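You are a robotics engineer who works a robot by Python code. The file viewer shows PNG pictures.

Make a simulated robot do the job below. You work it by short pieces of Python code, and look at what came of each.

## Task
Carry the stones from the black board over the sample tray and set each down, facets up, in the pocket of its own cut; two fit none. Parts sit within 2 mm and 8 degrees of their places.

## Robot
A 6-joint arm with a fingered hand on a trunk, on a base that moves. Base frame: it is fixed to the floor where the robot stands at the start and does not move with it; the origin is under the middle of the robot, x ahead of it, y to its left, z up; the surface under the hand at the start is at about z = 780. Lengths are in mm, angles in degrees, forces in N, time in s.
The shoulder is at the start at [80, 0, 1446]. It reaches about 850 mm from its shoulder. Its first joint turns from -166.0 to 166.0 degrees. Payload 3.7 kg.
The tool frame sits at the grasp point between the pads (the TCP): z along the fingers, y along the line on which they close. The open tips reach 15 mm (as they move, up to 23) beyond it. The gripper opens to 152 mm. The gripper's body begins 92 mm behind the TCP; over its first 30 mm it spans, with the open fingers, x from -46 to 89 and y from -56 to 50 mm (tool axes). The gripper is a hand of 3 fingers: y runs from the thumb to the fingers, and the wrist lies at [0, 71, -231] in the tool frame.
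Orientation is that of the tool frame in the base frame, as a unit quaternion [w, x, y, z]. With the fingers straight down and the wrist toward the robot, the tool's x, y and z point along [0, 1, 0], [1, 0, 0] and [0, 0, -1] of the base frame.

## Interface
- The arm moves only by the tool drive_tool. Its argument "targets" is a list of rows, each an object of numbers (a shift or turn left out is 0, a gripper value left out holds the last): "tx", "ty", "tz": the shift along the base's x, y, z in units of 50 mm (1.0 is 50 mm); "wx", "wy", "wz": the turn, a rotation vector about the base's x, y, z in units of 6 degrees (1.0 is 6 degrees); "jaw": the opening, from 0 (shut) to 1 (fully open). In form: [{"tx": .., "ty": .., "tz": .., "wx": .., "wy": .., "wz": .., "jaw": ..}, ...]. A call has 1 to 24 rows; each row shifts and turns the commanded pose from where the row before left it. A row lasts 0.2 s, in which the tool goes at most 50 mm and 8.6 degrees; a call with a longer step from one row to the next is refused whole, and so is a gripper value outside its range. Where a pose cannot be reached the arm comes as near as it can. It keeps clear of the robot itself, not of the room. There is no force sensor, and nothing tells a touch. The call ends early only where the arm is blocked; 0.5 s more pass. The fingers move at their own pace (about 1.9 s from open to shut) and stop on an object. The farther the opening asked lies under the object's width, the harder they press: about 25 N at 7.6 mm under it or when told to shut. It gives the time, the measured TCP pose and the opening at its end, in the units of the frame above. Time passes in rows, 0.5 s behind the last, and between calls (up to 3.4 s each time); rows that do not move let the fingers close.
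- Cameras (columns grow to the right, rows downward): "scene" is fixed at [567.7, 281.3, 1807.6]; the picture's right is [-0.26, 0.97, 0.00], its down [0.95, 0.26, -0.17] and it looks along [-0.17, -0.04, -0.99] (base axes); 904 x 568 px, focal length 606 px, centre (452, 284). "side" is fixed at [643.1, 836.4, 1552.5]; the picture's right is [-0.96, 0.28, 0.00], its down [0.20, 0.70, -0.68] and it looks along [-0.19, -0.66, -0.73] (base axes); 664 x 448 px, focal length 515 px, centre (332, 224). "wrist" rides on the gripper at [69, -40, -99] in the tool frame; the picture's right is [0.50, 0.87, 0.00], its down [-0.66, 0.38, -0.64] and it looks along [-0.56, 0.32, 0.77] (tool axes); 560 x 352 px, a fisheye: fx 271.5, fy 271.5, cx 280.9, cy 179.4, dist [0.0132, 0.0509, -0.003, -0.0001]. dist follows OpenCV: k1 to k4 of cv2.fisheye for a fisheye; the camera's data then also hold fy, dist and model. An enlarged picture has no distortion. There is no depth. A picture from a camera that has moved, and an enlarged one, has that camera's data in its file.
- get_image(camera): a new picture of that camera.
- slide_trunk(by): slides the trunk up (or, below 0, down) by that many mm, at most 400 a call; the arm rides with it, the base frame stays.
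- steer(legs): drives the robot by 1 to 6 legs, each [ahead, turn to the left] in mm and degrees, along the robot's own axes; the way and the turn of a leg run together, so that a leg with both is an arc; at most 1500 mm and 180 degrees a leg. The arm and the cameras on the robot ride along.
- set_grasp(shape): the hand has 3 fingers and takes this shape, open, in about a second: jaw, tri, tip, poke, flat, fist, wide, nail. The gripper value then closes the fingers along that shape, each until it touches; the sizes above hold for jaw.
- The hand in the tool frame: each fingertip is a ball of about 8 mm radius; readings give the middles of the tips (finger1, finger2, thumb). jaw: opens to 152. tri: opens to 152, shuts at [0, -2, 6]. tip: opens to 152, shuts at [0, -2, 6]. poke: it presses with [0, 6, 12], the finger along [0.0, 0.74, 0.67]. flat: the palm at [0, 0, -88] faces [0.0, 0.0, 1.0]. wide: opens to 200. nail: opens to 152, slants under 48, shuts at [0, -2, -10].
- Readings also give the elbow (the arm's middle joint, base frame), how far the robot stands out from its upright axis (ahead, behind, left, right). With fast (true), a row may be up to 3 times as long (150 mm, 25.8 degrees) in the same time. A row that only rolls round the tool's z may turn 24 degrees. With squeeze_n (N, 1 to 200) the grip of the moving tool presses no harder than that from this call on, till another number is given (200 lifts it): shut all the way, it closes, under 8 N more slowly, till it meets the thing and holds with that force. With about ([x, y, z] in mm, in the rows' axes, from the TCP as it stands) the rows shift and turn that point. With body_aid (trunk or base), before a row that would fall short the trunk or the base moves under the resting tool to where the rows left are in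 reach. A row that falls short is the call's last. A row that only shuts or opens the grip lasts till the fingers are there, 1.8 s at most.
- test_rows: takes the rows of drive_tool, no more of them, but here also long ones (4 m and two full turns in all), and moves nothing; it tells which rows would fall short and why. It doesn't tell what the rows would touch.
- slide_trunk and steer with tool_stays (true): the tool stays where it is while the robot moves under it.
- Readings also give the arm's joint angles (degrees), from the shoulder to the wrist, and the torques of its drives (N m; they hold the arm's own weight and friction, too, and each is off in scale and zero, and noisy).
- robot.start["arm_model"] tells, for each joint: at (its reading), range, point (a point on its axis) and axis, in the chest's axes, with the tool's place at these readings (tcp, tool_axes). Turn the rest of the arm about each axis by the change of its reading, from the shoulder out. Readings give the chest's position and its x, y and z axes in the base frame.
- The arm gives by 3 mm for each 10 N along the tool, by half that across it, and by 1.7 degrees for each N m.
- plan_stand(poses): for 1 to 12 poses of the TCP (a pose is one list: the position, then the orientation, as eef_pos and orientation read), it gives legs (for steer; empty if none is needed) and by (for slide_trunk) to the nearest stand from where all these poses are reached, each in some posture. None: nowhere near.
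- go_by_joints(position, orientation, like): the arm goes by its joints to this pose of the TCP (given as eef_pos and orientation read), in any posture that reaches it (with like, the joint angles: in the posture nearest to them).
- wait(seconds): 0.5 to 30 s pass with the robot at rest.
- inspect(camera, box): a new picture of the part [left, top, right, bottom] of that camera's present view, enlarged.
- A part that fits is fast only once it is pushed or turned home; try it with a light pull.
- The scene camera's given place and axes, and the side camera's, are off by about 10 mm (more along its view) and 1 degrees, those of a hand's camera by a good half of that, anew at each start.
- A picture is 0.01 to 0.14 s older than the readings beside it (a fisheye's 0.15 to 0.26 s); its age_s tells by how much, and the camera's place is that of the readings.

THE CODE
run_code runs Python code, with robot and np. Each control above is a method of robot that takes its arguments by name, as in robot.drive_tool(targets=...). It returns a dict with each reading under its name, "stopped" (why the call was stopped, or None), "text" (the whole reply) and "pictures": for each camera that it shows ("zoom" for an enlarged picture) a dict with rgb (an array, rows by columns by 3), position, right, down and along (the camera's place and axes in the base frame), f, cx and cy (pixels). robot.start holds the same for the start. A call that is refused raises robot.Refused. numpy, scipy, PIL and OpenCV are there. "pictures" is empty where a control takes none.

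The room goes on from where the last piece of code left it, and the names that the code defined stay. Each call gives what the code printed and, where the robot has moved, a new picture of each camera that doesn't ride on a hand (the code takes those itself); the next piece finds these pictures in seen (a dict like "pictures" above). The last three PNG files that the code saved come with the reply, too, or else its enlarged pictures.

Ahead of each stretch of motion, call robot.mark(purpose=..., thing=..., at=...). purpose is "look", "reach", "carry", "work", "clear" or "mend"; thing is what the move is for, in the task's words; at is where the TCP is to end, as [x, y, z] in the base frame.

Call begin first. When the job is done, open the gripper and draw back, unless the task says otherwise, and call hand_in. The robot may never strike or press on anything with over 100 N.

Request:
begin()

```text
The code runs in /workdir/runs/start0.
t: 0.0
eef_pos: [537.9, -1.0, 924.0]
orientation: [0.0, 0.707, 0.707, 0.001]
grip_width: 151.8
shape: jaw
fingertips: [[73.5, 41.3, 6.0], [-72.6, 41.9, 5.1], [-0.6, -83.6, 5.4]]
joint angles: [0.1, 50.3, 0.0, 24.9, -0.1, -115.2, -0.1]
joint torques: [-0.56, 13.05, -1.44, 3.52, 0.03, -0.22, 0.04]
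elbow: [363.3, -1.7, 1254.1]
trunk travel left (down, up): [-806.0, 34.0]
robot x, y, heading: [-2.9, -2.9, 0.2]
stands out: [660.0, 268.0, 304.0, 304.0]
chest position: [-0.6, 0.1, 1444.9]
chest axes: [[1.0, 0.0, 0.0], [0.0, 1.0, 0.0], [0.0, 0.0, 1.0]]
at 0 s; pictures: scene, side
```

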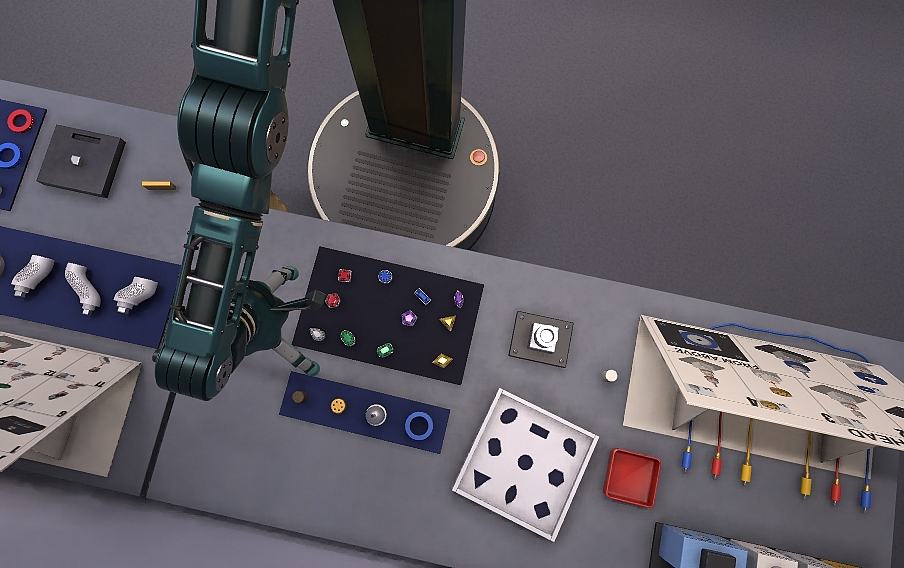

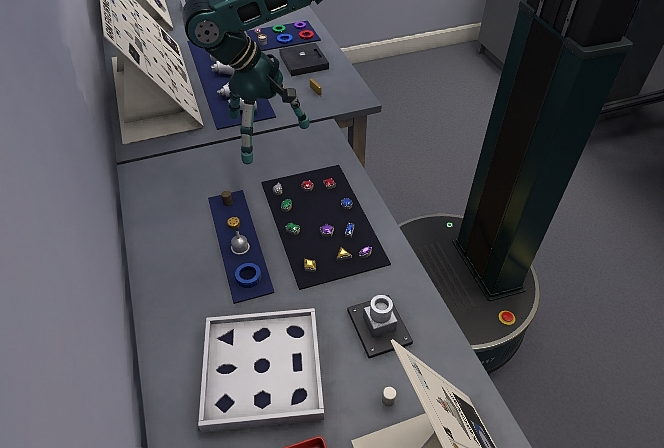

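```python
import json
print({k:(v if k not in('pictures',) else list(v.keys())) for k,v in robot.start.items()})
from PIL import Image
def save(p,name):
    Image.fromarray(p['rgb']).save(name)
z1=robot.inspect(camera='scene',box=[290,240,490,390])
z2=robot.inspect(camera='scene',box=[440,380,610,550])
for z in (z1,z2):
    p=z['pictures']['zoom']; print({k:(v if k!='rgb' else v.shape) for k,v in p.items()})
save(z1['pictures']['zoom'],'z1.png');save(z2['pictures']['zoom'],'z2.png')
```

```text
{'stopped': None, 'text': 't: 0.0\neef_pos: [537.9, -1.0, 924.0]\norientation: [0.0, 0.707, 0.707, 0.001]\ngrip_width: 151.8\nshape: jaw\nfingertips: [[73.5, 41.3, 6.0], [-72.6, 41.9, 5.1], [-0.6, -83.6, 5.4]]\njoint angles: [0.1, 50.3, 0.0, 24.9, -0.1, -115.2, -0.1]\njoint torques: [-0.56, 13.05, -1.44, 3.52, 0.03, -0.22, 0.04]\nelbow: [363.3, -1.7, 1254.1]\ntrunk travel left (down, up): [-806.0, 34.0]\nrobot x, y, heading: [-2.9, -2.9, 0.2]\nstands out: [660.0, 268.0, 304.0, 304.0]\nchest position: [-0.6, 0.1, 1444.9]\nchest axes: [[1.0, 0.0, 0.0], [0.0, 1.0, 0.0], [0.0, 0.0, 1.0]]', 't': 0.0, 'eef_pos': [537.9, -1.0, 924.0], 'orientation': [0.0, 0.707, 0.707, 0.001], 'grip_width': 151.8, 'shape': 'jaw', 'fingertips': [[73.5, 41.3, 6.0], [-72.6, 41.9, 5.1], [-0.6, -83.6, 5.4]], 'joint angles': [0.1, 50.3, 0.0, 24.9, -0.1, -115.2, -0.1], 'joint torques': [-0.56, 13.05, -1.44, 3.52, 0.03, -0.22, 0.04], 'elbow': [363.3, -1.7, 1254.1], 'trunk travel left (down, up)': [-806.0, 34.0], 'robot x, y, heading': [-2.9, -2.9, 0.2], 'stands out': [660.0, 268.0, 304.0, 304.0], 'chest position': [-0.6, 0.1, 1444.9], 'chest axes': [[1.0, 0.0, 0.0], [0.0, 1.0, 0.0], [0.0, 0.0, 1.0]], 'pictures': ['scene', 'wrist', 'side'], 'arm_model': {'at': [0.14, 50.26, 0.0, 24.91, -0.1, -115.17, -0.15], 'range':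 [[-164.0, 164.0], [-66.0, 124.0], [0.0, 0.0], [2.0, 147.0], [-164.0, 164.0], [-115.0, 55.0], [-172.0, 172.0]], 'point': [[79.9, 0.0, 98.3], [79.9, 0.0, 0.1], [158.7, -0.2, -65.4], [364.8, -0.7, -191.2], [436.8, -0.9, -246.5], [608.8, -1.3, -292.1], [563.8, -1.3, -345.7]], 'axis': [[0.0, 0.0, -1.0], [-0.0024, -1.0, 0.0], [0.0, 0.0, 0.0], [-0.0024, -1.0, 0.0], [0.9667, -0.0023, -0.2559], [-0.002, -1.0, 0.0017], [-0.6427, 0.0, -0.7661]], 'slides': [False, False, False, False, False, False, False], 'tcp': [538.1, -1.3, -522.6], 'tool_axes': [[0.0, 1.0, 0.0], [1.0, 0.0, 0.0001], [0.0001, 0.0, -1.0]]}}
{'position': array([ 567.7,  281.3, 1807.6]), 'right': array([-0.2603,  0.9655,  0.    ]), 'down': array([ 0.9512,  0.2565, -0.1716]), 'along': array([-0.1657, -0.0447, -0.9852]), 'f': 2294.5, 'cx': 686.8, 'cy': 166.6, 'age_s': 0.085, 'rgb': (568, 904, 3)}
{'position': array([ 567.7,  281.3, 1807.6]), 'right': array([-0.2603,  0.9655,  0.    ]), 'down': array([ 0.9512,  0.2565, -0.1716]), 'along': array([-0.1657, -0.0447, -0.9852]), 'f': 2024.6, 'cx': 208.1, 'cy': -320.8, 'age_s': 0.085, 'rgb': (568, 904, 3)}
at 0 s; pictures: z1.png, z2.png
```

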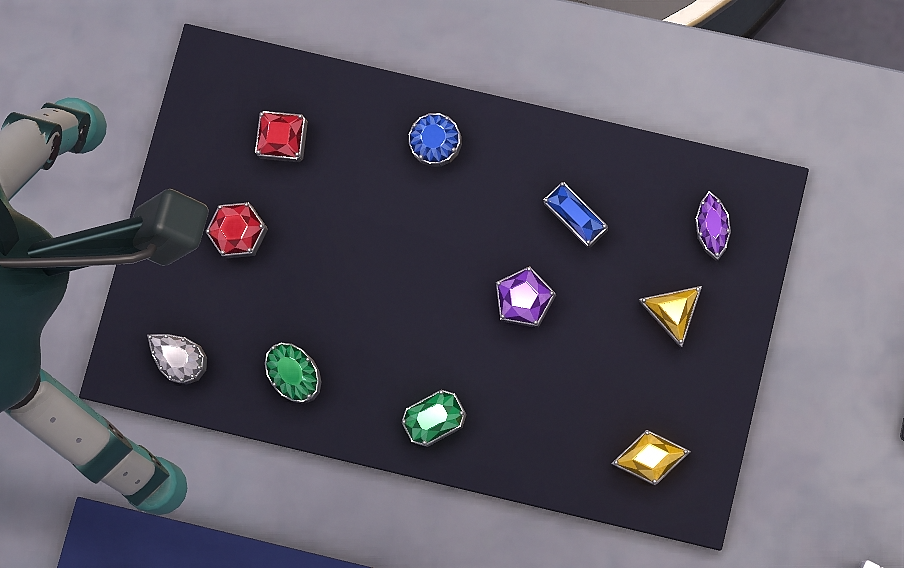

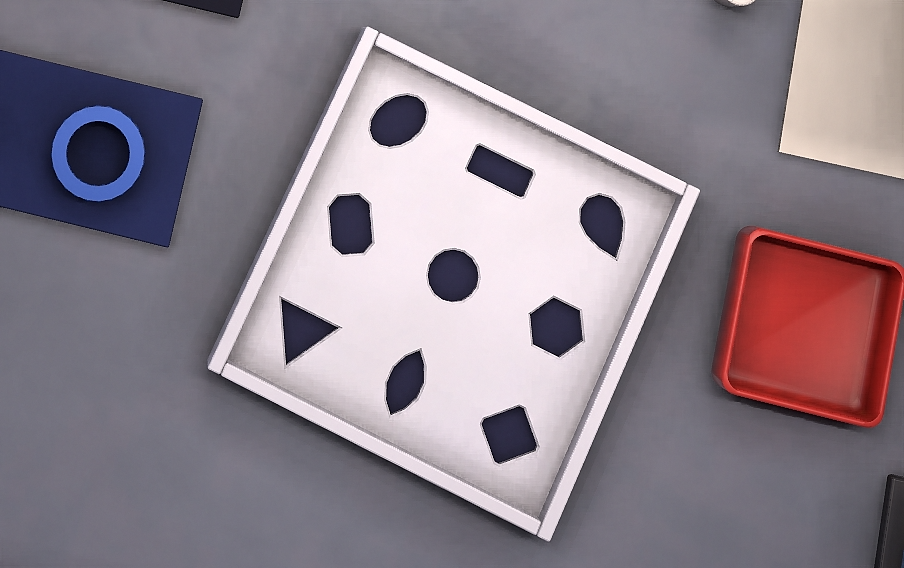

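```python
z3=robot.inspect(camera='side',box=[255,160,395,295])
z4=robot.inspect(camera='side',box=[190,300,335,440])
w=robot.get_image(camera='wrist')
print({k:(v if k!='rgb' else v.shape) for k,v in w['pictures']['wrist'].items()})
save(z3['pictures']['zoom'],'z3.png');save(z4['pictures']['zoom'],'z4.png');save(w['pictures']['wrist'],'w.png')
```

```text
{'position': array([ 497.7,   68.1, 1021.2]), 'right': array([ 8.665e-01,  4.991e-01, -5.000e-04]), 'down': array([ 0.3824, -0.6633,  0.6433]), 'along': array([ 0.3207, -0.5577, -0.7656]), 'f': 271.5, 'cx': 280.9, 'cy': 179.4, 'fy': 271.5, 'dist': array([ 0.0132,  0.0509, -0.003 , -0.0001]), 'model': 'fisheye', 'age_s': 0.221, 'rgb': (352, 560, 3)}
at 0 s; pictures: z3.png, z4.png, w.png
```

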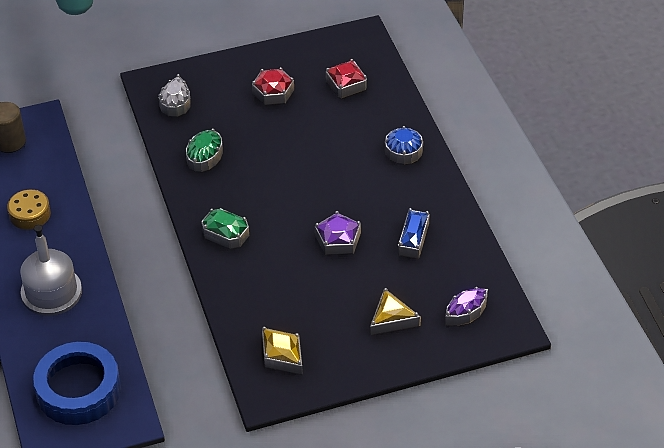

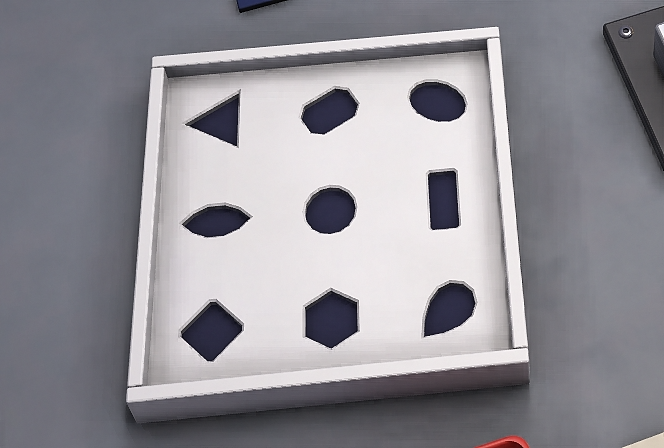

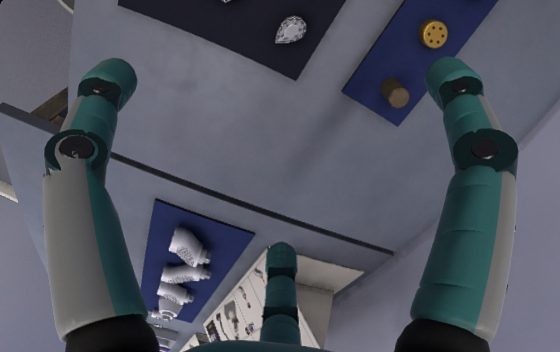

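```python
import cv2, pickle
from scipy.spatial.transform import Rotation as Rot
def zoom(cam,box):
    return robot.inspect(camera=cam,box=[float(b) for b in box])['pictures']['zoom']
def mosaic(cam,x0,y0,x1,y1,S=6):
    base=robot.start['pictures'][cam]; H,W=base['rgb'].shape[:2]
    bw,bh=W/S,H/S
    out=np.zeros((int((y1-y0)*S),int((x1-x0)*S),3),np.uint8)
    f=base['f']*S; cx=(base['cx']-x0)*S; cy=(base['cy']-y0)*S
    xs=np.arange(x0,x1,bw-6); ys=np.arange(y0,y1,bh-6)
    for y in ys:
        for x in xs:
            xx=min(x-2,W-bw); yy=min(y-2,H-bh)
            p=zoom(cam,[xx,yy,xx+bw,yy+bh])
            s=f/p['f']
            M=np.array([[s,0,cx-s*p['cx']],[0,s,cy-s*p['cy']]])
            im=cv2.warpAffine(p['rgb'],M,(out.shape[1],out.shape[0]),flags=cv2.INTER_CUBIC)
            m=np.zeros(p['rgb'].shape[:2],np.uint8); m[4:-4,4:-4]=1
            m=cv2.warpAffine(m,M,(out.shape[1],out.shape[0]),flags=cv2.INTER_NEAREST)>0
            out[m]=im[m]
    d={k:base[k] for k in('position','right','down','along')}
    d.update(f=f,cx=cx,cy=cy,rgb=out); return d
p=zoom('scene',[300,250,450.6667,344.6667]); print(p['f'],p['cx'],p['cy'],p['rgb'].shape)
sb=mosaic('scene',240,235,495,395)
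st=mosaic('scene',445,380,605,550)
save(sb,'sb.png');save(st,'st.png')
```

```text
3634.4 911.7 203.9 (568, 904, 3)
at 0 s; pictures: sb.png, st.png
```

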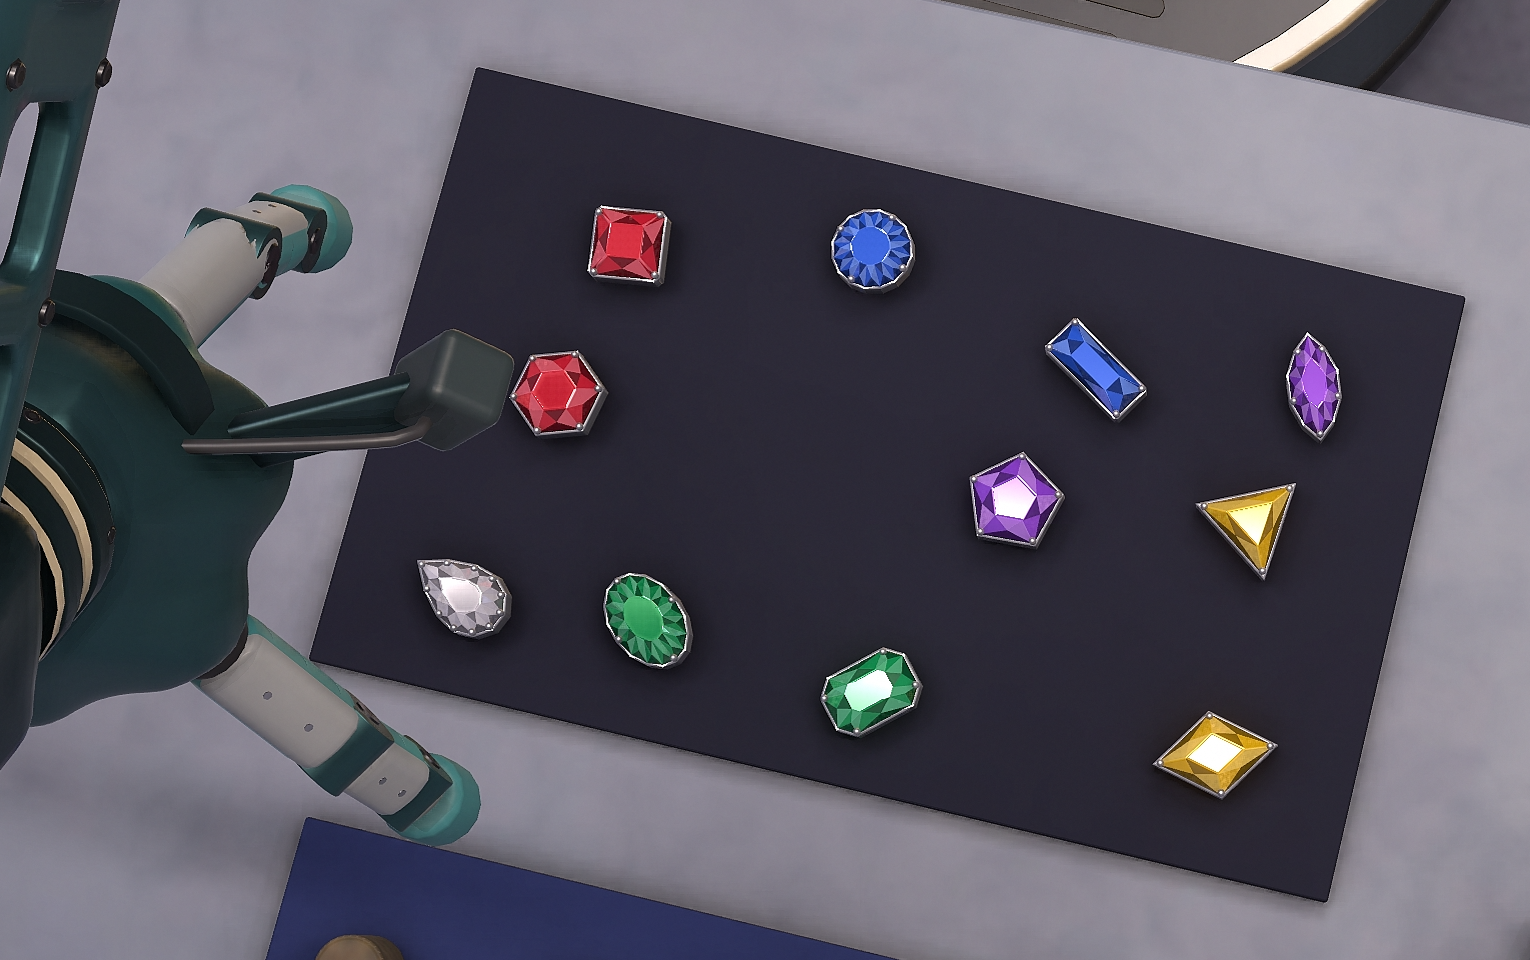

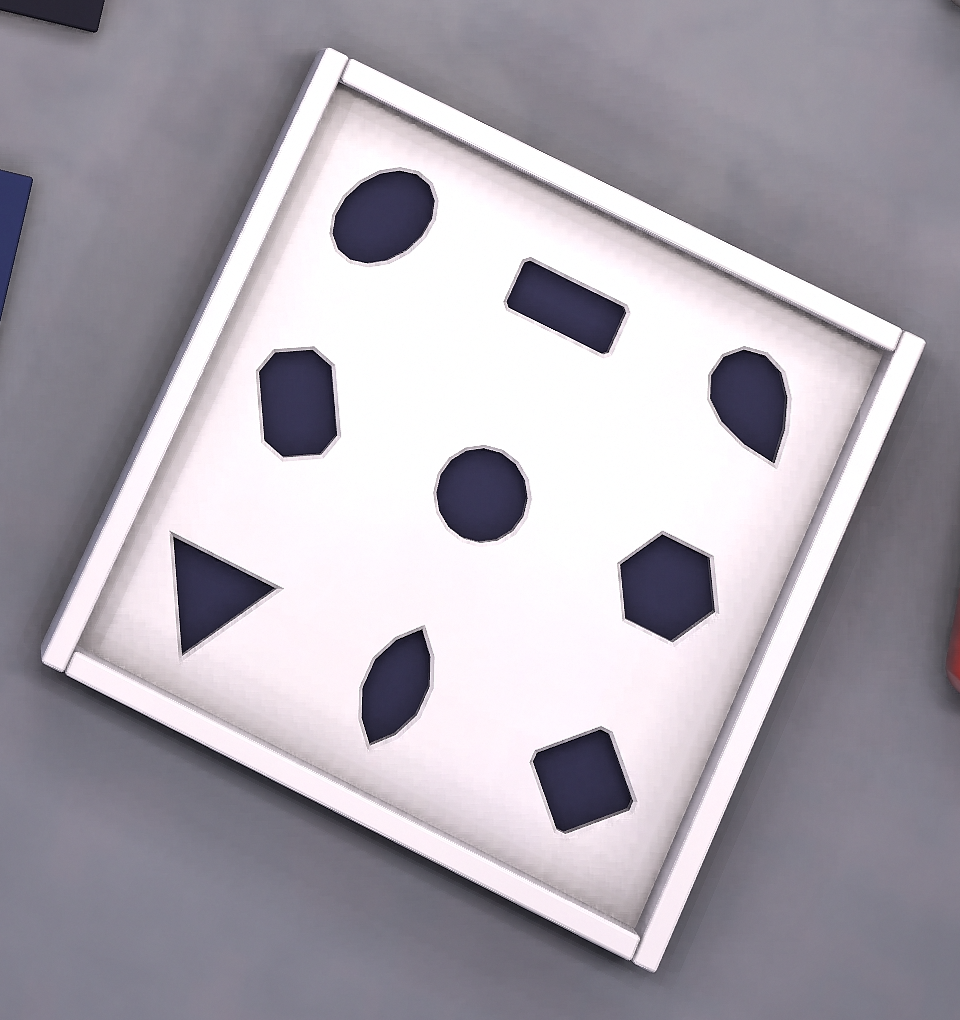

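```python
db=mosaic('side',220,90,400,295)
dt=mosaic('side',190,300,335,440)
save(db,'db.png');save(dt,'dt.png')
for k in('scene','side'): print({kk:v for kk,v in robot.start['pictures'][k].items() if kk!='rgb'})
```

```text
{'position': array([ 567.7,  281.3, 1807.6]), 'right': array([-0.2603,  0.9655,  0.    ]), 'down': array([ 0.9512,  0.2565, -0.1716]), 'along': array([-0.1657, -0.0447, -0.9852]), 'f': 605.9, 'cx': 452.0, 'cy': 284.0, 'age_s': 0.085}
{'position': array([ 643.1,  836.4, 1552.5]), 'right': array([-0.9604,  0.2785,  0.    ]), 'down': array([ 0.2036,  0.7022, -0.6822]), 'along': array([-0.19  , -0.6552, -0.7312]), 'f': 515.2, 'cx': 332.0, 'cy': 224.0, 'age_s': 0.083}
at 0 s; pictures: db.png, dt.png
```

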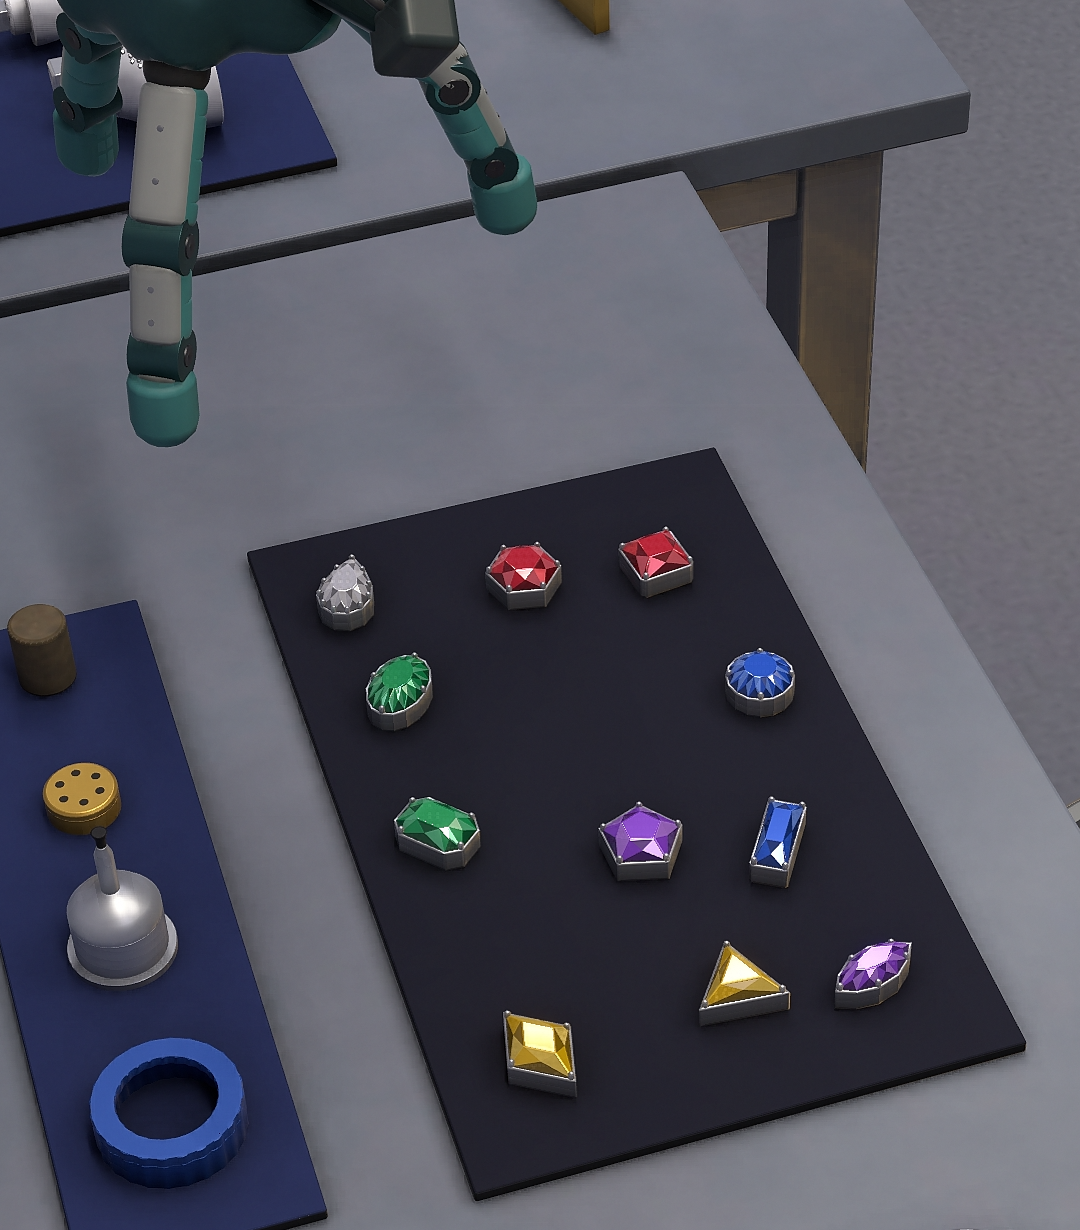

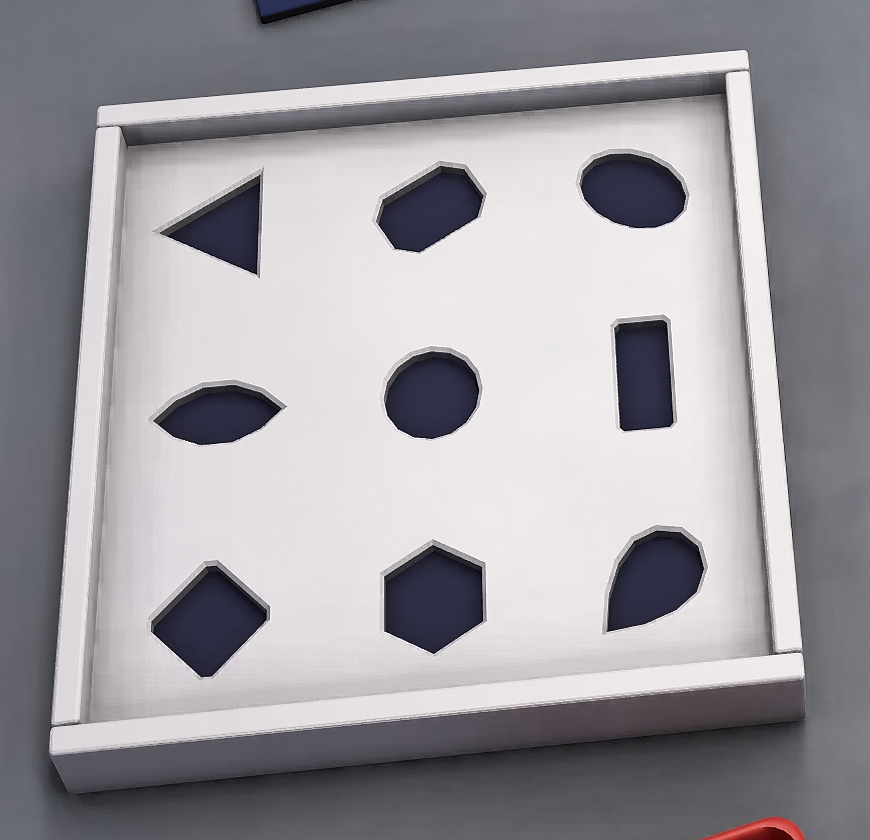

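```python
w0a=zoom('wrist',[200,0,360,100])
w0b=zoom('wrist',[330,0,530,140])
w0c=zoom('wrist',[20,30,200,150])
for p in (w0a,w0b,w0c): print({kk:v for kk,v in p.items() if kk!='rgb'},p['rgb'].shape)
save(w0a,'w0a.png');save(w0b,'w0b.png');save(w0c,'w0c.png')
```

```text
{'position': array([ 497.7,   68.1, 1021.2]), 'right': array([ 8.665e-01,  4.991e-01, -5.000e-04]), 'down': array([ 0.3824, -0.6633,  0.6433]), 'along': array([ 0.3207, -0.5577, -0.7656]), 'f': 800.4, 'cx': 283.1, 'cy': 714.5, 'age_s': 0.221} (560, 560, 3)
{'position': array([ 497.7,   68.1, 1021.2]), 'right': array([ 8.665e-01,  4.991e-01, -5.000e-04]), 'down': array([ 0.3824, -0.6633,  0.6433]), 'along': array([ 0.3207, -0.5577, -0.7656]), 'f': 450.7, 'cx': -83.1, 'cy': 544.6, 'age_s': 0.221} (560, 560, 3)
{'position': array([ 497.7,   68.1, 1021.2]), 'right': array([ 8.665e-01,  4.991e-01, -5.000e-04]), 'down': array([ 0.3824, -0.6633,  0.6433]), 'along': array([ 0.3207, -0.5577, -0.7656]), 'f': 483.9, 'cx': 708.6, 'cy': 509.8, 'age_s': 0.221} (560, 560, 3)
at 0 s; pictures: w0a.png, w0b.png, w0c.png
```

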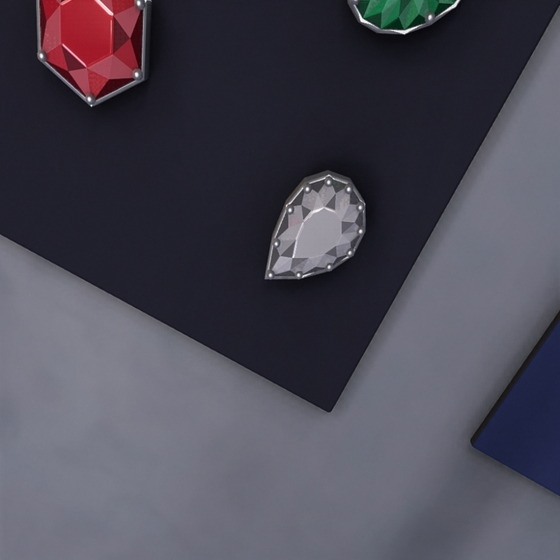

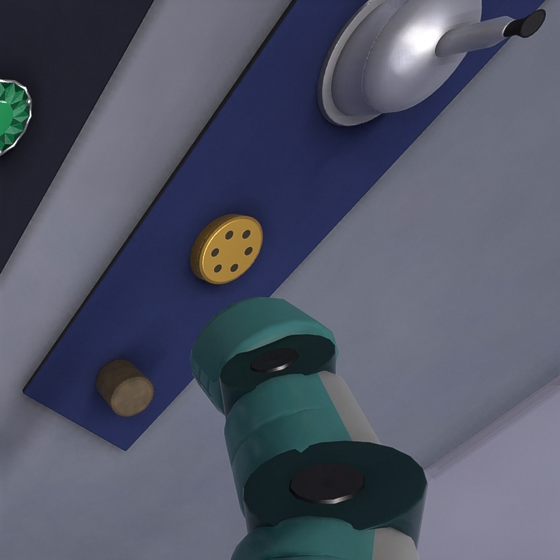

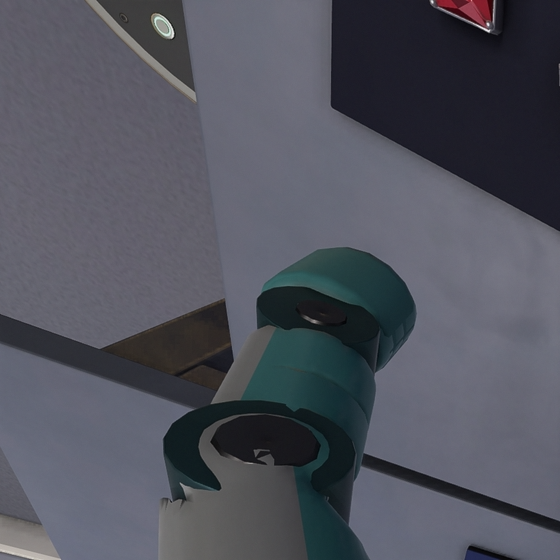

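```python
from scipy.optimize import least_squares
np.set_printoptions(precision=2,suppress=True,linewidth=160)
def camR(p):
    M=np.array([p['right'],p['down'],p['along']]).T
    U,_,Vt=np.linalg.svd(M); return U@Vt
def nrm(p,uv):
    uv=np.asarray(uv,float); return (uv+0.5-[p['cx'],p['cy']])/p['f']
obs={ # name: [(camera, pic, uv)]
'B1':[('scene',sb,(477,67)),('side',db,(715,448))],
'B2':[('scene',sb,(1465,297)),('side',db,(1025,1044))],
'B3':[('scene',sb,(1327,901)),('side',db,(476,1194))],
'B4':[('scene',sb,(310,658)),('side',db,(248,552)),('w0',w0a,(331,411))],
'U1':[('scene',sb,(307,817)),('side',db,(136,600)),('w0',w0a,(472,441))],
'pear_tip':[('scene',sb,(421,563)),('side',db,(352,557)),('w0',w0a,(269,275))],
'hex1':[('scene',sb,(514,396)),('side',db,(538,543)),('w0',w0a,(90,99))],
'hex2':[('scene',sb,(537,430)),('side',db,(503,546)),('w0',w0a,(136,74))],
'tri1':[('scene',sb,(1203,506)),('side',db,(726,943))],
'tri2':[('scene',sb,(1290,487)),('side',db,(783,988))],
'tri3':[('scene',sb,(1262,571)),('side',db,(703,1004))],
'sq1':[('scene',sb,(598,210)),('side',db,(666,529))],
'sq2':[('scene',sb,(593,270)),('side',db,(622,542))],
'sq3':[('scene',sb,(657,276)),('side',db,(647,575))],
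'Ptri1':[('scene',st,(170,531)),('side',dt,(263,168))],
'Ptri2':[('scene',st,(283,588)),('side',dt,(260,277))],
'Ptri3':[('scene',st,(182,659)),('side',dt,(153,232))],
'Pmq1':[('scene',st,(425,625)),('side',dt,(287,406))],
'Pmq2':[('scene',st,(369,748)),('side',dt,(149,420))],
'Ppear':[('scene',st,(777,466)),('side',dt,(604,634))],
'Phex1':[('scene',st,(662,531)),('side',dt,(486,563))],
'Phex2':[('scene',st,(672,644)),('side',dt,(380,624))],
'T1':[('scene',st,(327,47)),('side',dt,(747,50))],
'T2':[('scene',st,(926,340)),('side',dt,(803,676))],
'T3':[('scene',st,(656,971)),('side',dt,(50,754))],
'T4':[('scene',st,(42,660)),('side',dt,(98,106))],
}
def tri(rays):
    A=np.zeros((3,3));b=np.zeros(3)
    for o,d in rays:
        d=d/np.linalg.norm(d);P=np.eye(3)-np.outer(d,d);A+=P;b+=P@o
    X=np.linalg.solve(A,b)
    return X,[np.linalg.norm(np.cross(X-o,d/np.linalg.norm(d))) for o,d in rays]
X0={}
for k,v in obs.items():
    X,e=tri([(p['position'],camR(p)@np.r_[nrm(p,uv),1]) for c,p,uv in v]);X0[k]=X;print(k,X,np.array(e))
```

```text
B1 [390.61   4.36 811.  ] [5.26 5.26]
B2 [378.01 290.11 800.28] [7.17 7.17]
B3 [552.14 294.97 795.9 ] [4.93 4.93]
B4 [558.25   4.18 797.9 ] [8.02 4.24 9.99]
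U1 [600.64  14.72 792.23] [ 7.73  6.21 10.66]
pear_tip [525.17  29.36 811.69] [8.36 2.27 9.43]
hex1 [471.28  42.55 817.52] [11.75  9.02  3.31]
hex2 [481.35  52.21 827.33] [9.93 4.51 5.76]
tri1 [456.74 234.51 812.01] [5.82 5.82]
tri2 [445.1  256.34 811.22] [6.05 6.05]
tri3 [469.95 254.73 810.11] [5.5 5.5]
sq1 [422.52  51.11 819.56] [4.96 4.96]
sq2 [439.48  54.99 821.11] [4.72 4.72]
sq3 [435.81  72.33 819.74] [5.23 5.23]
Ptri1 [675.7  347.07 802.54] [3.29 3.29]
Ptri2 [681.98 379.93 801.13] [3.48 3.48]
Ptri3 [707.25 358.41 801.72] [2.63 2.63]
Pmq1 [681.28 418.96 799.48] [3.71 3.71]
Pmq2 [716.29 412.26 798.3 ] [3.03 3.03]
Ppear [615.94 501.2  796.25] [5.01 5.01]
Phex1 [640.52 474.97 797.06] [4.8 4.8]
Phex2 [668.68 483.91 798.04] [4.08 4.08]
T1 [539.95 355.63 816.26] [5.36 5.36]
T2 [572.56 530.11 807.73] [5.69 5.69]
T3 [749.84 497.16 804.81] [2.8 2.8]
T4 [715.53 322.1  814.18] [2.37 2.37]
at 0 s; pictures: none, as the robot has not moved
```

```python
def q2R(q): return Rot.from_quat([q[1],q[2],q[3],q[0]]).as_matrix()
def R2q(R):
    x,y,z,w=Rot.from_matrix(R).as_quat(); return [w,x,y,z]
S0=robot.start
tips0=[np.array(S0['eef_pos'])+q2R(S0['orientation'])@np.array(t) for t in S0['fingertips']]
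fixed=[('side',db,(164,415),tips0[0]),('side',db,(505,203),tips0[2]),('side',db,(86,143),tips0[1]),('scene',sb,(442,805),tips0[0]),('scene',sb,(313,226),tips0[2])]
names=list(obs); cams=['scene','side','w0']
groups=[['B1','B2','B3','B4','U1'],['pear_tip','hex1','hex2','tri1','tri2','tri3','sq1','sq2','sq3'],[n for n in names if n[0]=='P'],['T1','T2','T3','T4']]
def proj(p,d,X):
    R=Rot.from_rotvec(np.radians(d[3:])).as_matrix()@camR(p); v=R.T@(X-p['position']-d[:3]); return v[:2]/v[2],v[2]
def res(x):
    D={c:x[6*i:6*i+6] for i,c in enumerate(cams)}; P=dict(zip(names,x[18:].reshape(-1,3))); r=[]
    for n in names:
        for c,p,uv in obs[n]:
            u,z=proj(p,D[c],P[n]); r+=list((u-nrm(p,uv))*p['f']/1.5)
    for c,p,uv,X in fixed:
        u,z=proj(p,D[c],X); r+=list((u-nrm(p,uv))*z/2.0)
    for g in groups:
        z=np.array([P[n][2] for n in g]); r+=list((z-z.mean())/0.2)
    for c in cams:
        s=1 if c!='w0' else .5
        r+=list(D[c][:3]/(8*s))+list(D[c][3:]/(0.8*s))
    return np.array(r)
x0=np.r_[np.zeros(18),np.array([X0[n] for n in names]).ravel()]
sol=least_squares(res,x0,loss='soft_l1')
print(sol.x[:18].reshape(3,6)); P1=dict(zip(names,sol.x[18:].reshape(-1,3)))
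r=res(sol.x);i=0
for n in names:
    k=2*len(obs[n]);print(n,P1[n],r[i:i+k]);i+=k
print(r[i:i+10])
Dcam={c:sol.x[6*i:6*i+6] for i,c in enumerate(cams)}
```

```text
[[ -4.67  -4.07   8.03  -0.02   0.55   0.27]
 [ -8.87 -15.87 -16.54   0.28  -0.3   -0.14]
 [  1.63  -6.87   2.37  -0.19  -0.09  -0.27]]
B1 [376.49 -11.96 784.53] [ 0.03  0.25  0.24 -0.3 ]
B2 [366.03 283.1  784.56] [-0.33  0.2   0.37  0.19]
B3 [542.14 289.82 784.56] [-0.06 -0.28 -0.21  0.25]
B4 [553.23  -5.38 784.55] [-0.01  0.55 -0.16 -0.23 -0.57 -0.34]
U1 [595.65   7.89 784.53] [ 0.67  0.2   0.21 -0.3  -0.07  0.63]
pear_tip [519.39  19.46 796.22] [-0.12 -0.24  0.42 -1.61  1.1  -0.14]
hex1 [466.71  30.27 796.3 ] [ -0.04  -1.29 -21.69   1.66  -0.12  -0.04]
hex2 [474.01  39.46 796.31] [ 0.1  -1.9  -7.53 13.72 -0.12  0.1 ]
tri1 [445.66 227.23 796.26] [ 0.1  -0.03 -0.09 -0.1 ]
tri2 [434.01 249.49 796.26] [ 0.11  0.13  0.05 -0.23]
tri3 [459.23 248.27 796.24] [ 0.19  0.63  0.42 -0.8 ]
sq1 [409.66  37.52 796.25] [ 0.14  0.48  0.37 -0.79]
sq2 [426.7   40.99 796.3 ] [-0.63  0.16  0.62  0.9 ]
sq3 [423.26  59.28 796.28] [-0.05 -0.31 -0.27  0.37]
Ptri1 [665.71 343.67 796.7 ] [ 0.12 -0.   -0.07 -0.13]
Ptri2 [671.83 376.77 796.71] [ 0.06 -0.3  -0.3   0.08]
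Ptri3 [697.04 355.21 796.71] [-0.32  0.55  0.73  0.1 ]
Pmq1 [670.95 415.94 796.72] [-0.05 -0.38 -0.29  0.21]
Pmq2 [705.62 409.49 796.68] [ 0.35  0.21  0.01 -0.45]
Ppear [605.9  497.95 796.68] [ 0.37  0.21  0.01 -0.42]
Phex1 [630.31 471.89 796.69] [ 0.58 -0.57 -0.82 -0.22]
Phex2 [658.3  480.63 796.76] [-1.3  -0.29  0.14  1.36]
T1 [530.1  351.4  807.66] [ 0.18 -0.25 -0.32 -0.03]
T2 [562.9  526.51 807.68] [-0.31  0.16  0.26  0.16]
T3 [738.17 494.25 807.65] [ 0.13  0.44  0.28 -0.26]
T4 [705.54 318.63 807.67] [-0.19  0.23  0.32  0.11]
[ 0.58 -0.33 -0.46 -0.03  0.73 -0.05 -0.34 -0.47 -0.47  1.66]
at 0 s; pictures: none, as the robot has not moved
```

```python
obs['hex1']=[('scene',sb,(514,396)),('side',db,(503,546)),('w0',w0a,(90,99))]
obs['hex1']=[o for o in obs['hex1'] if o[0]!='side']; obs['hex2']=[o for o in obs['hex2'] if o[0]!='side']
sol=least_squares(res,sol.x,loss='soft_l1');P1=dict(zip(names,sol.x[18:].reshape(-1,3)))
Dcam={c:sol.x[6*i:6*i+6] for i,c in enumerate(cams)};print(Dcam,P1['B1'],P1['tri1'],P1['Ptri1'],P1['T1'])
def corr(p,d):
    R=Rot.from_rotvec(np.radians(d[3:])).as_matrix()@camR(p)
    return dict(R=R,o=p['position']+d[:3],f=p['f'],cx=p['cx'],cy=p['cy'],rgb=p['rgb'])
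def pj(c,X):
    v=(np.asarray(X,float)-c['o'])@c['R']; return v[...,:2]/v[...,2:]*c['f']+[c['cx']-.5,c['cy']-.5]
def bp(c,uv,z):
    uv=np.asarray(uv,float); d=np.concatenate([(uv+.5-[c['cx'],c['cy']])/c['f'],np.ones(uv.shape[:-1]+(1,))],-1)@c['R'].T
    return c['o']+d*((z-c['o'][2])/d[...,2:])
def rect(c,ctr,z,half=22,s=8):
    # picture: right = +y, down = +x
    g=(np.arange(int(2*half*s))+.5)/s-half
    Y,X=np.meshgrid(g+ctr[1],g+ctr[0]); uv=pj(c,np.stack([X,Y,np.full_like(X,z)],-1)).astype(np.float32)
    return cv2.remap(c['rgb'],uv[...,0],uv[...,1],cv2.INTER_CUBIC)
Csb,Cst,Cdb,Cdt=corr(sb,Dcam['scene']),corr(st,Dcam['scene']),corr(db,Dcam['side']),corr(dt,Dcam['side'])
spx=dict(square=(628,243),round=(872,249),baguette=(1095,369),marquise=(1314,386),hexagon=(557,392),triangle=(1252,521),pear=(466,596),oval=(646,619),emerald=(871,691),pentagon=(1015,501),rhombus=(1215,754))
ppx=dict(oval=(384,216),baguette=(567,306),pear=(750,400),emerald=(298,403),round=(482,494),hexagon=(667,587),triangle=(212,593),marquise=(396,687),square=(584,780))
SC={k:bp(Csb,v,795.5) for k,v in spx.items()};PC={k:bp(Cst,v,796.7) for k,v in ppx.items()}
for k in PC: print(k,SC[k],PC[k])
ks=list(PC)
def grid(ims,n):
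    while len(ims)%n: ims.append(np.zeros_like(ims[0]))
    return np.vstack([np.hstack(ims[i:i+n]) for i in range(0,len(ims),n)])
Image.fromarray(grid([rect(Csb,SC[k],795.5,20,10) for k in ks],3)).save('a.png')
Image.fromarray(grid([rect(Cst,PC[k],796.7,20,10) for k in ks],3)).save('b.png')
Image.fromarray(grid([rect(Cdb,SC[k],795.5,20,10) for k in ks],3)).save('c.png')
```

```text
{'scene': array([-2.69, -5.24,  8.26,  0.07,  0.68,  0.36]), 'side': array([ -9.7 , -14.74, -16.8 ,   0.23,  -0.28,  -0.08]), 'w0': array([ 1.93, -6.58,  1.22, -0.19, -0.14, -0.33])} [376.52 -11.78 784.98] [445.27 227.38 796.23] [665.22 344.25 796.91] [529.61 351.78 807.85]
oval [517.7   85.36 795.5 ] [569.39 379.16 796.7 ]
baguette [415.72 187.2  795.5 ] [579.34 433.33 796.7 ]
pear [525.01  34.75 795.5 ] [590.24 487.3  796.7 ]
emerald [520.17 151.93 795.5 ] [623.7  369.04 796.7 ]
round [399.32 116.2  795.5 ] [633.52 423.08 796.7 ]
hexagon [462.85  41.91 795.5 ] [643.68 477.06 796.7 ]
triangle [445.67 241.84 795.5 ] [677.77 359.3  796.7 ]
marquise [403.81 248.5  795.5 ] [688.01 413.08 796.7 ]
square [416.28  48.48 795.5 ] [697.64 467.37 796.7 ]
at 0 s; pictures: a.png, b.png, c.png
```

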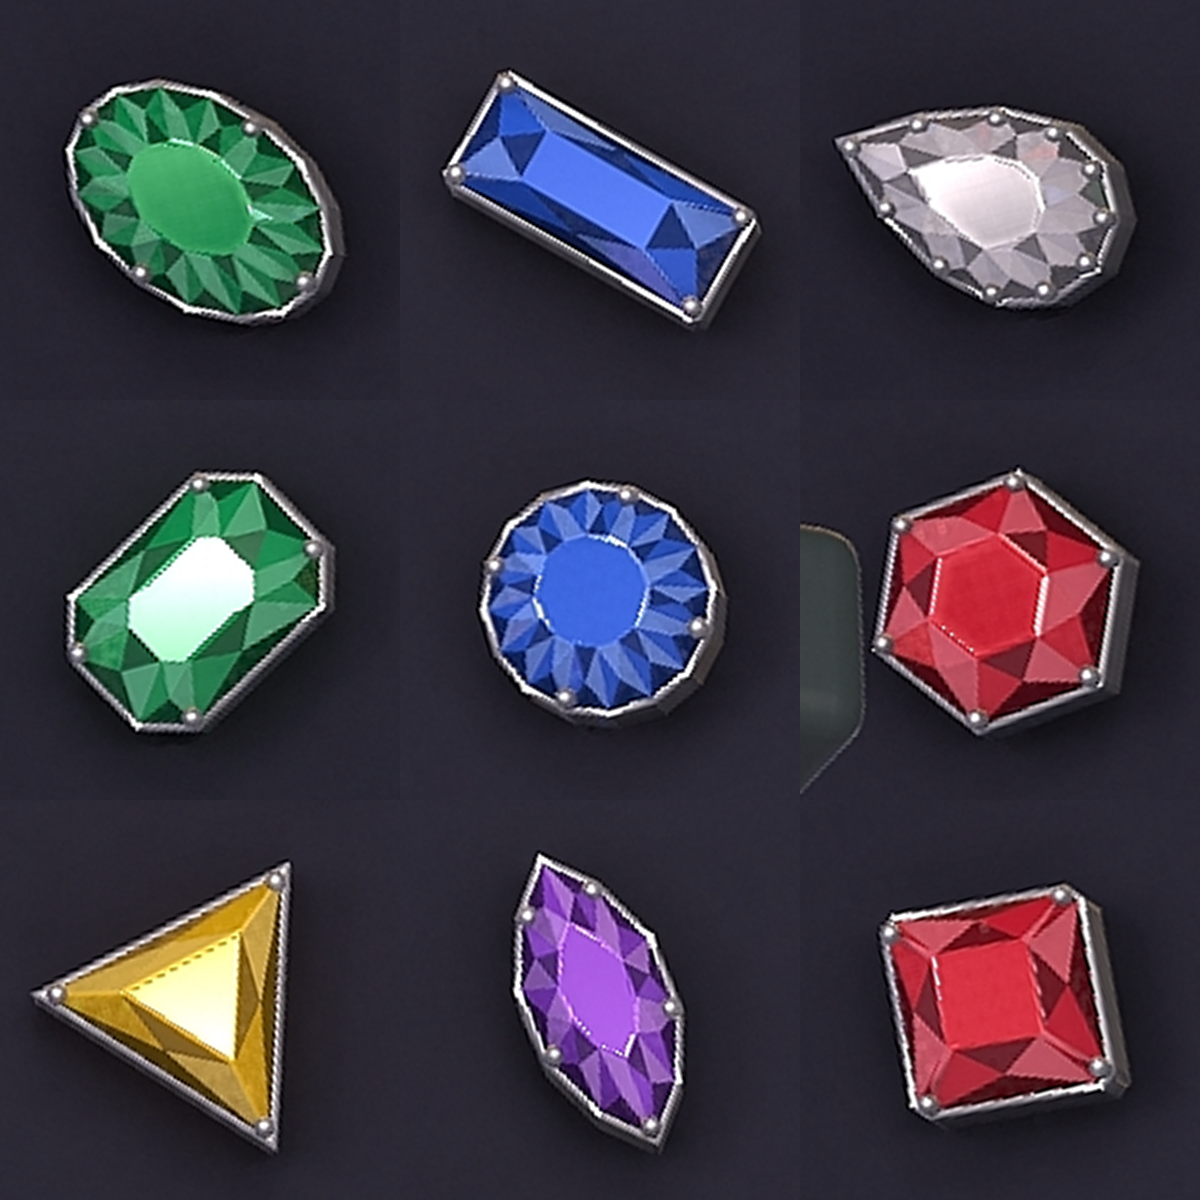

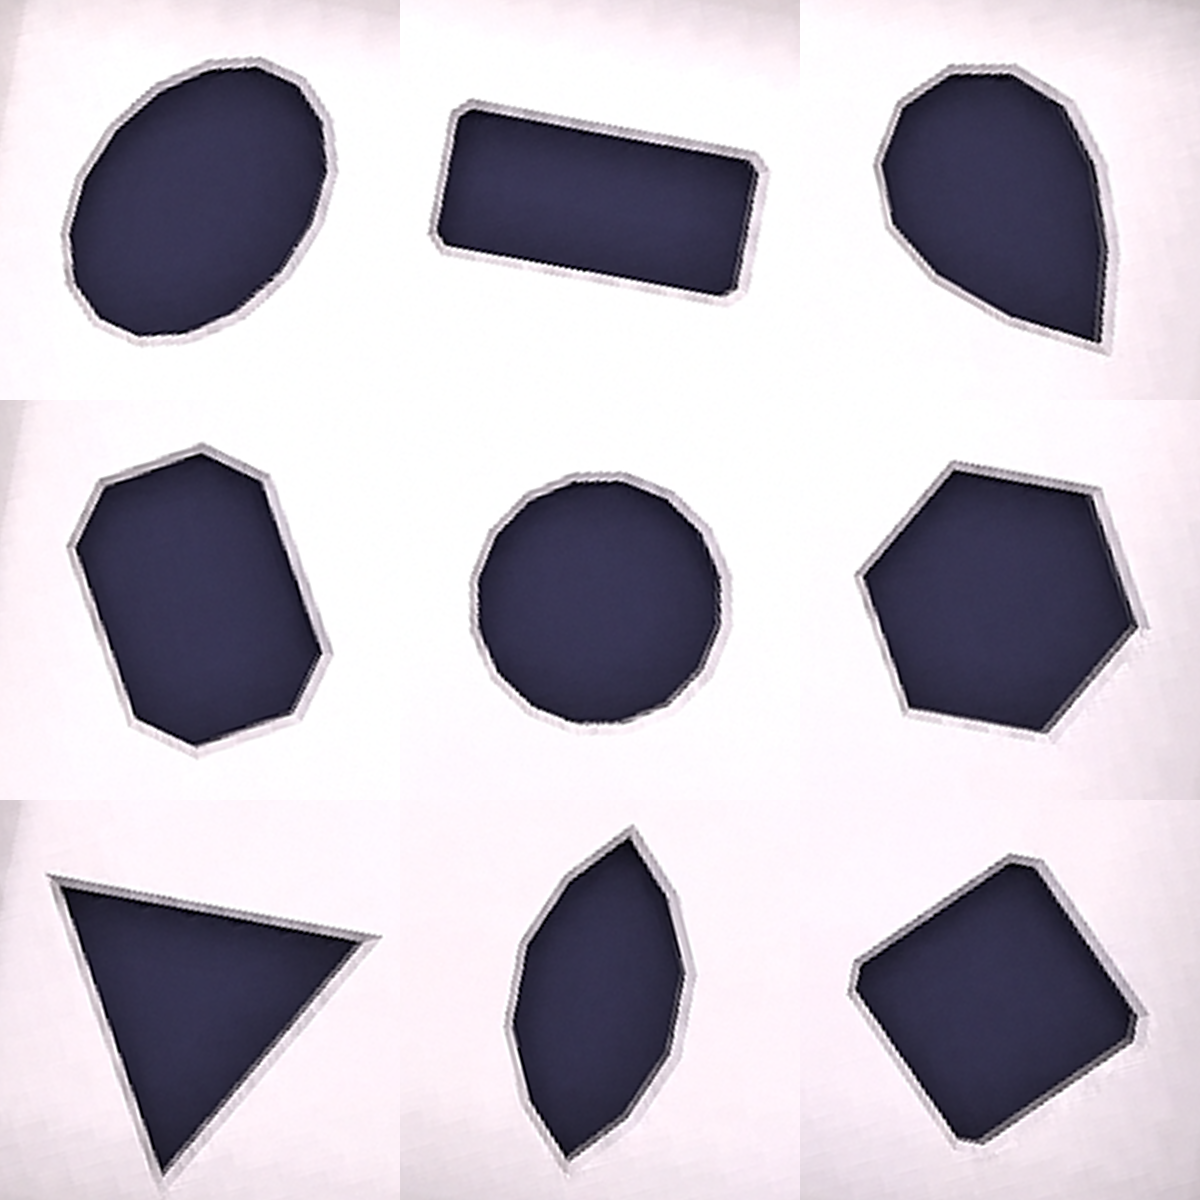

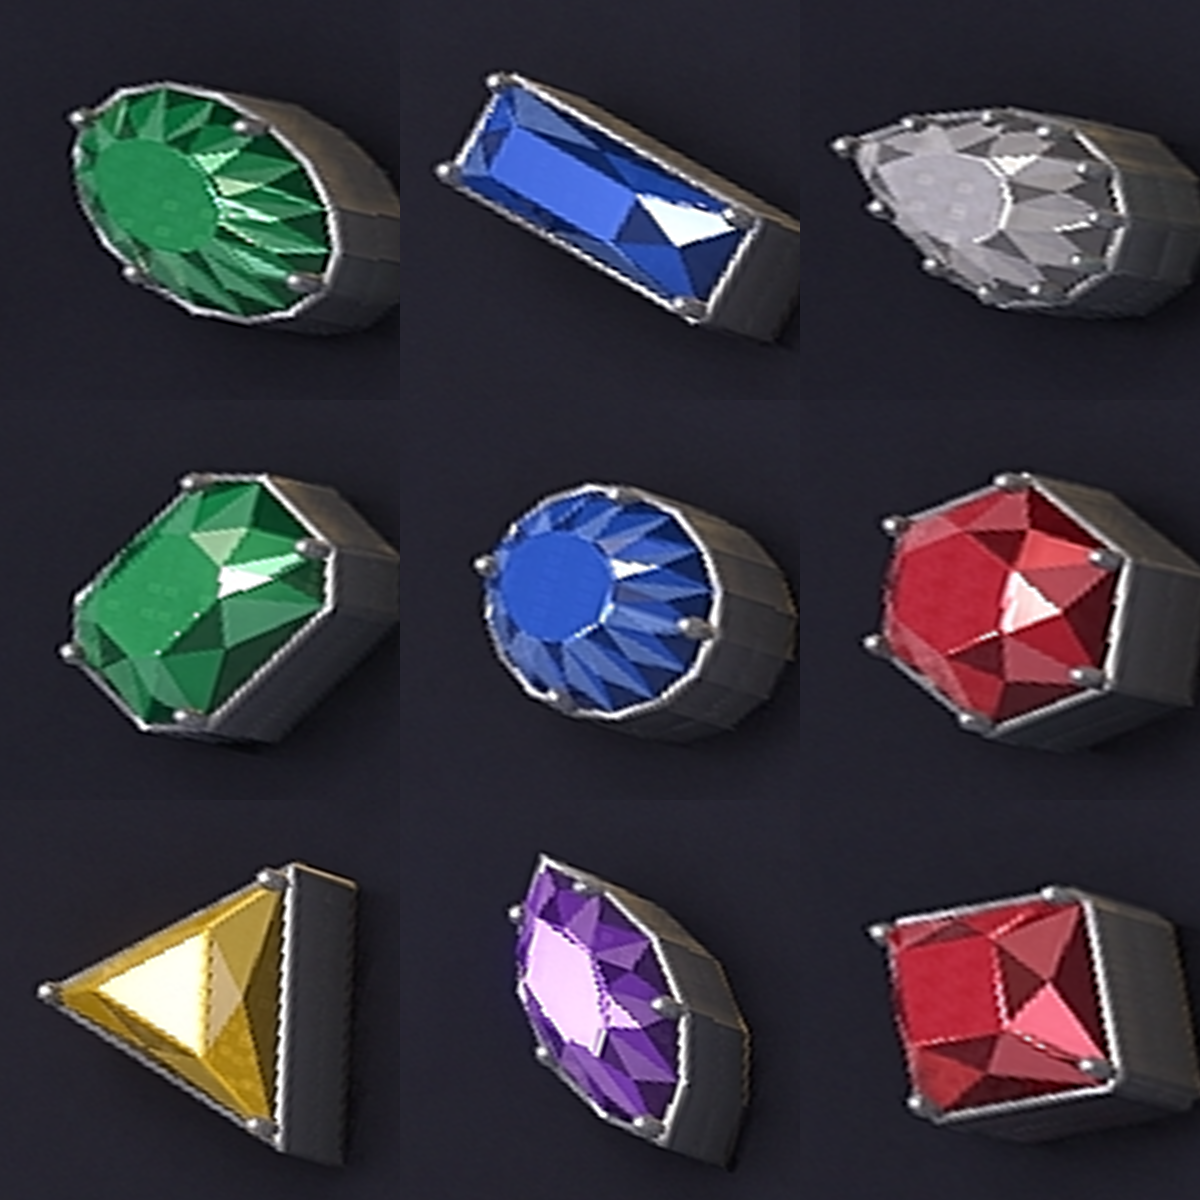

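```python
from scipy.ndimage import map_coordinates, gaussian_filter
def R2(a):
    a=np.radians(a); return np.array([[np.cos(a),-np.sin(a)],[np.sin(a),np.cos(a)]])
def ccw(P):
    P=np.array(P,float); A=np.sum(P[:,0]*np.roll(P[:,1],-1)-P[:,1]*np.roll(P[:,0],-1)); return P if A>0 else P[::-1]
def offset(P,d):
    E=np.roll(P,-1,0)-P; N=np.c_[E[:,1],-E[:,0]]/np.linalg.norm(E,axis=1)[:,None]; Np=np.roll(N,1,0)
    return P+d*(N+Np)/(1+np.sum(N*Np,1))[:,None]
def ngon(n,a,b=None,ph=0):
    t=np.radians(ph)+np.arange(n)*2*np.pi/n; return np.c_[a*np.cos(t),(b or a)*np.sin(t)]
def octa(a,b,c): return np.array([(a,b-c),(a-c,b),(-a+c,b),(-a,b-c),(-a,-b+c),(-a+c,-b),(a-c,-b),(a,-b+c)],float)
def sym(h):
    h=np.array(h,float); lo=[(x,-y) for x,y in h[::-1] if y>1e-6]; return ccw(list(map(tuple,h))+lo)
def tile(pts,i):
    pts=np.array(pts,float)-[400*(i%3),400*(i//3)]; return np.c_[(pts[:,1]+.5)/10-20,(pts[:,0]+.5)/10-20]
pp=tile([(1111,354),(1007,325),(935,282),(884,225),(874,164),(895,104),(950,64),(1016,64),(1074,102),(1104,167),(1118,246)],2)
ax=pp[0]-(pp[5]+pp[6])/2; an=np.degrees(np.arctan2(ax[1],ax[0])); q=(pp-pp.mean(0))@R2(an); print(an,pp.mean(0));print(q)
ps=tile([(833,138),(915,113),(997,107),(1060,122),(1104,161),(1119,218),(1100,273),(1050,302),(988,303),(930,272),(872,218)],2)
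ax=ps[0]-(ps[5]+ps[6])/2; an=np.degrees(np.arctan2(ax[1],ax[0])); q=(ps-ps.mean(0))@R2(an); print(an,ps.mean(0));print(q)
pm=tile([(634,824),(680,895),(696,974),(682,1057),(636,1120),(567,1173),(520,1103),(504,1024),(518,944),(564,878)],7)
ax=pm[0]-pm[5]; an=np.degrees(np.arctan2(ax[1],ax[0])); print(an);print((pm-pm.mean(0))@R2(an))
a=cv2.resize(db['rgb'][300:470,100:230],None,fx=4,fy=4,interpolation=cv2.INTER_CUBIC)
b=cv2.resize(db['rgb'][90:260,430:560],None,fx=4,fy=4,interpolation=cv2.INTER_CUBIC)
c=cv2.resize(db['rgb'][20:190,20:150],None,fx=4,fy=4,interpolation=cv2.INTER_CUBIC)
Image.fromarray(np.hstack([a,b,c])).save('a.png')
```

```text
34.920747963255266 [-0.89 -0.24]
[[ 19.92  -0.01]
 [ 11.58  -6.88]
 [  3.94 -10.32]
 [ -3.66 -11.24]
 [ -9.23  -8.57]
 [-12.95  -3.41]
 [-13.08   3.39]
 [ -9.3    8.8 ]
 [ -2.87  11.38]
 [  4.18  10.12]
 [ 11.46   6.74]]
-111.24550543911967 [ 0.3  -0.24]
[[ 17.63  -0.06]
 [ 10.89  -5.36]
 [  3.47  -8.89]
 [ -2.95  -9.78]
 [ -8.46  -7.74]
 [-11.93  -2.97]
 [-12.15   2.85]
 [ -8.54   7.36]
 [ -2.8    9.7 ]
 [  3.73   8.91]
 [ 11.1    5.98]]
169.13274134078335
[[ 17.84  -0.03]
 [ 11.74  -5.88]
 [  4.28  -8.94]
 [ -4.13  -9.13]
 [-11.19  -5.8 ]
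 [-17.69  -0.03]
 [-11.7    5.91]
 [ -4.25   8.97]
 [  3.87   9.1 ]
 [ 11.22   5.83]]
at 0 s; pictures: a.png
```

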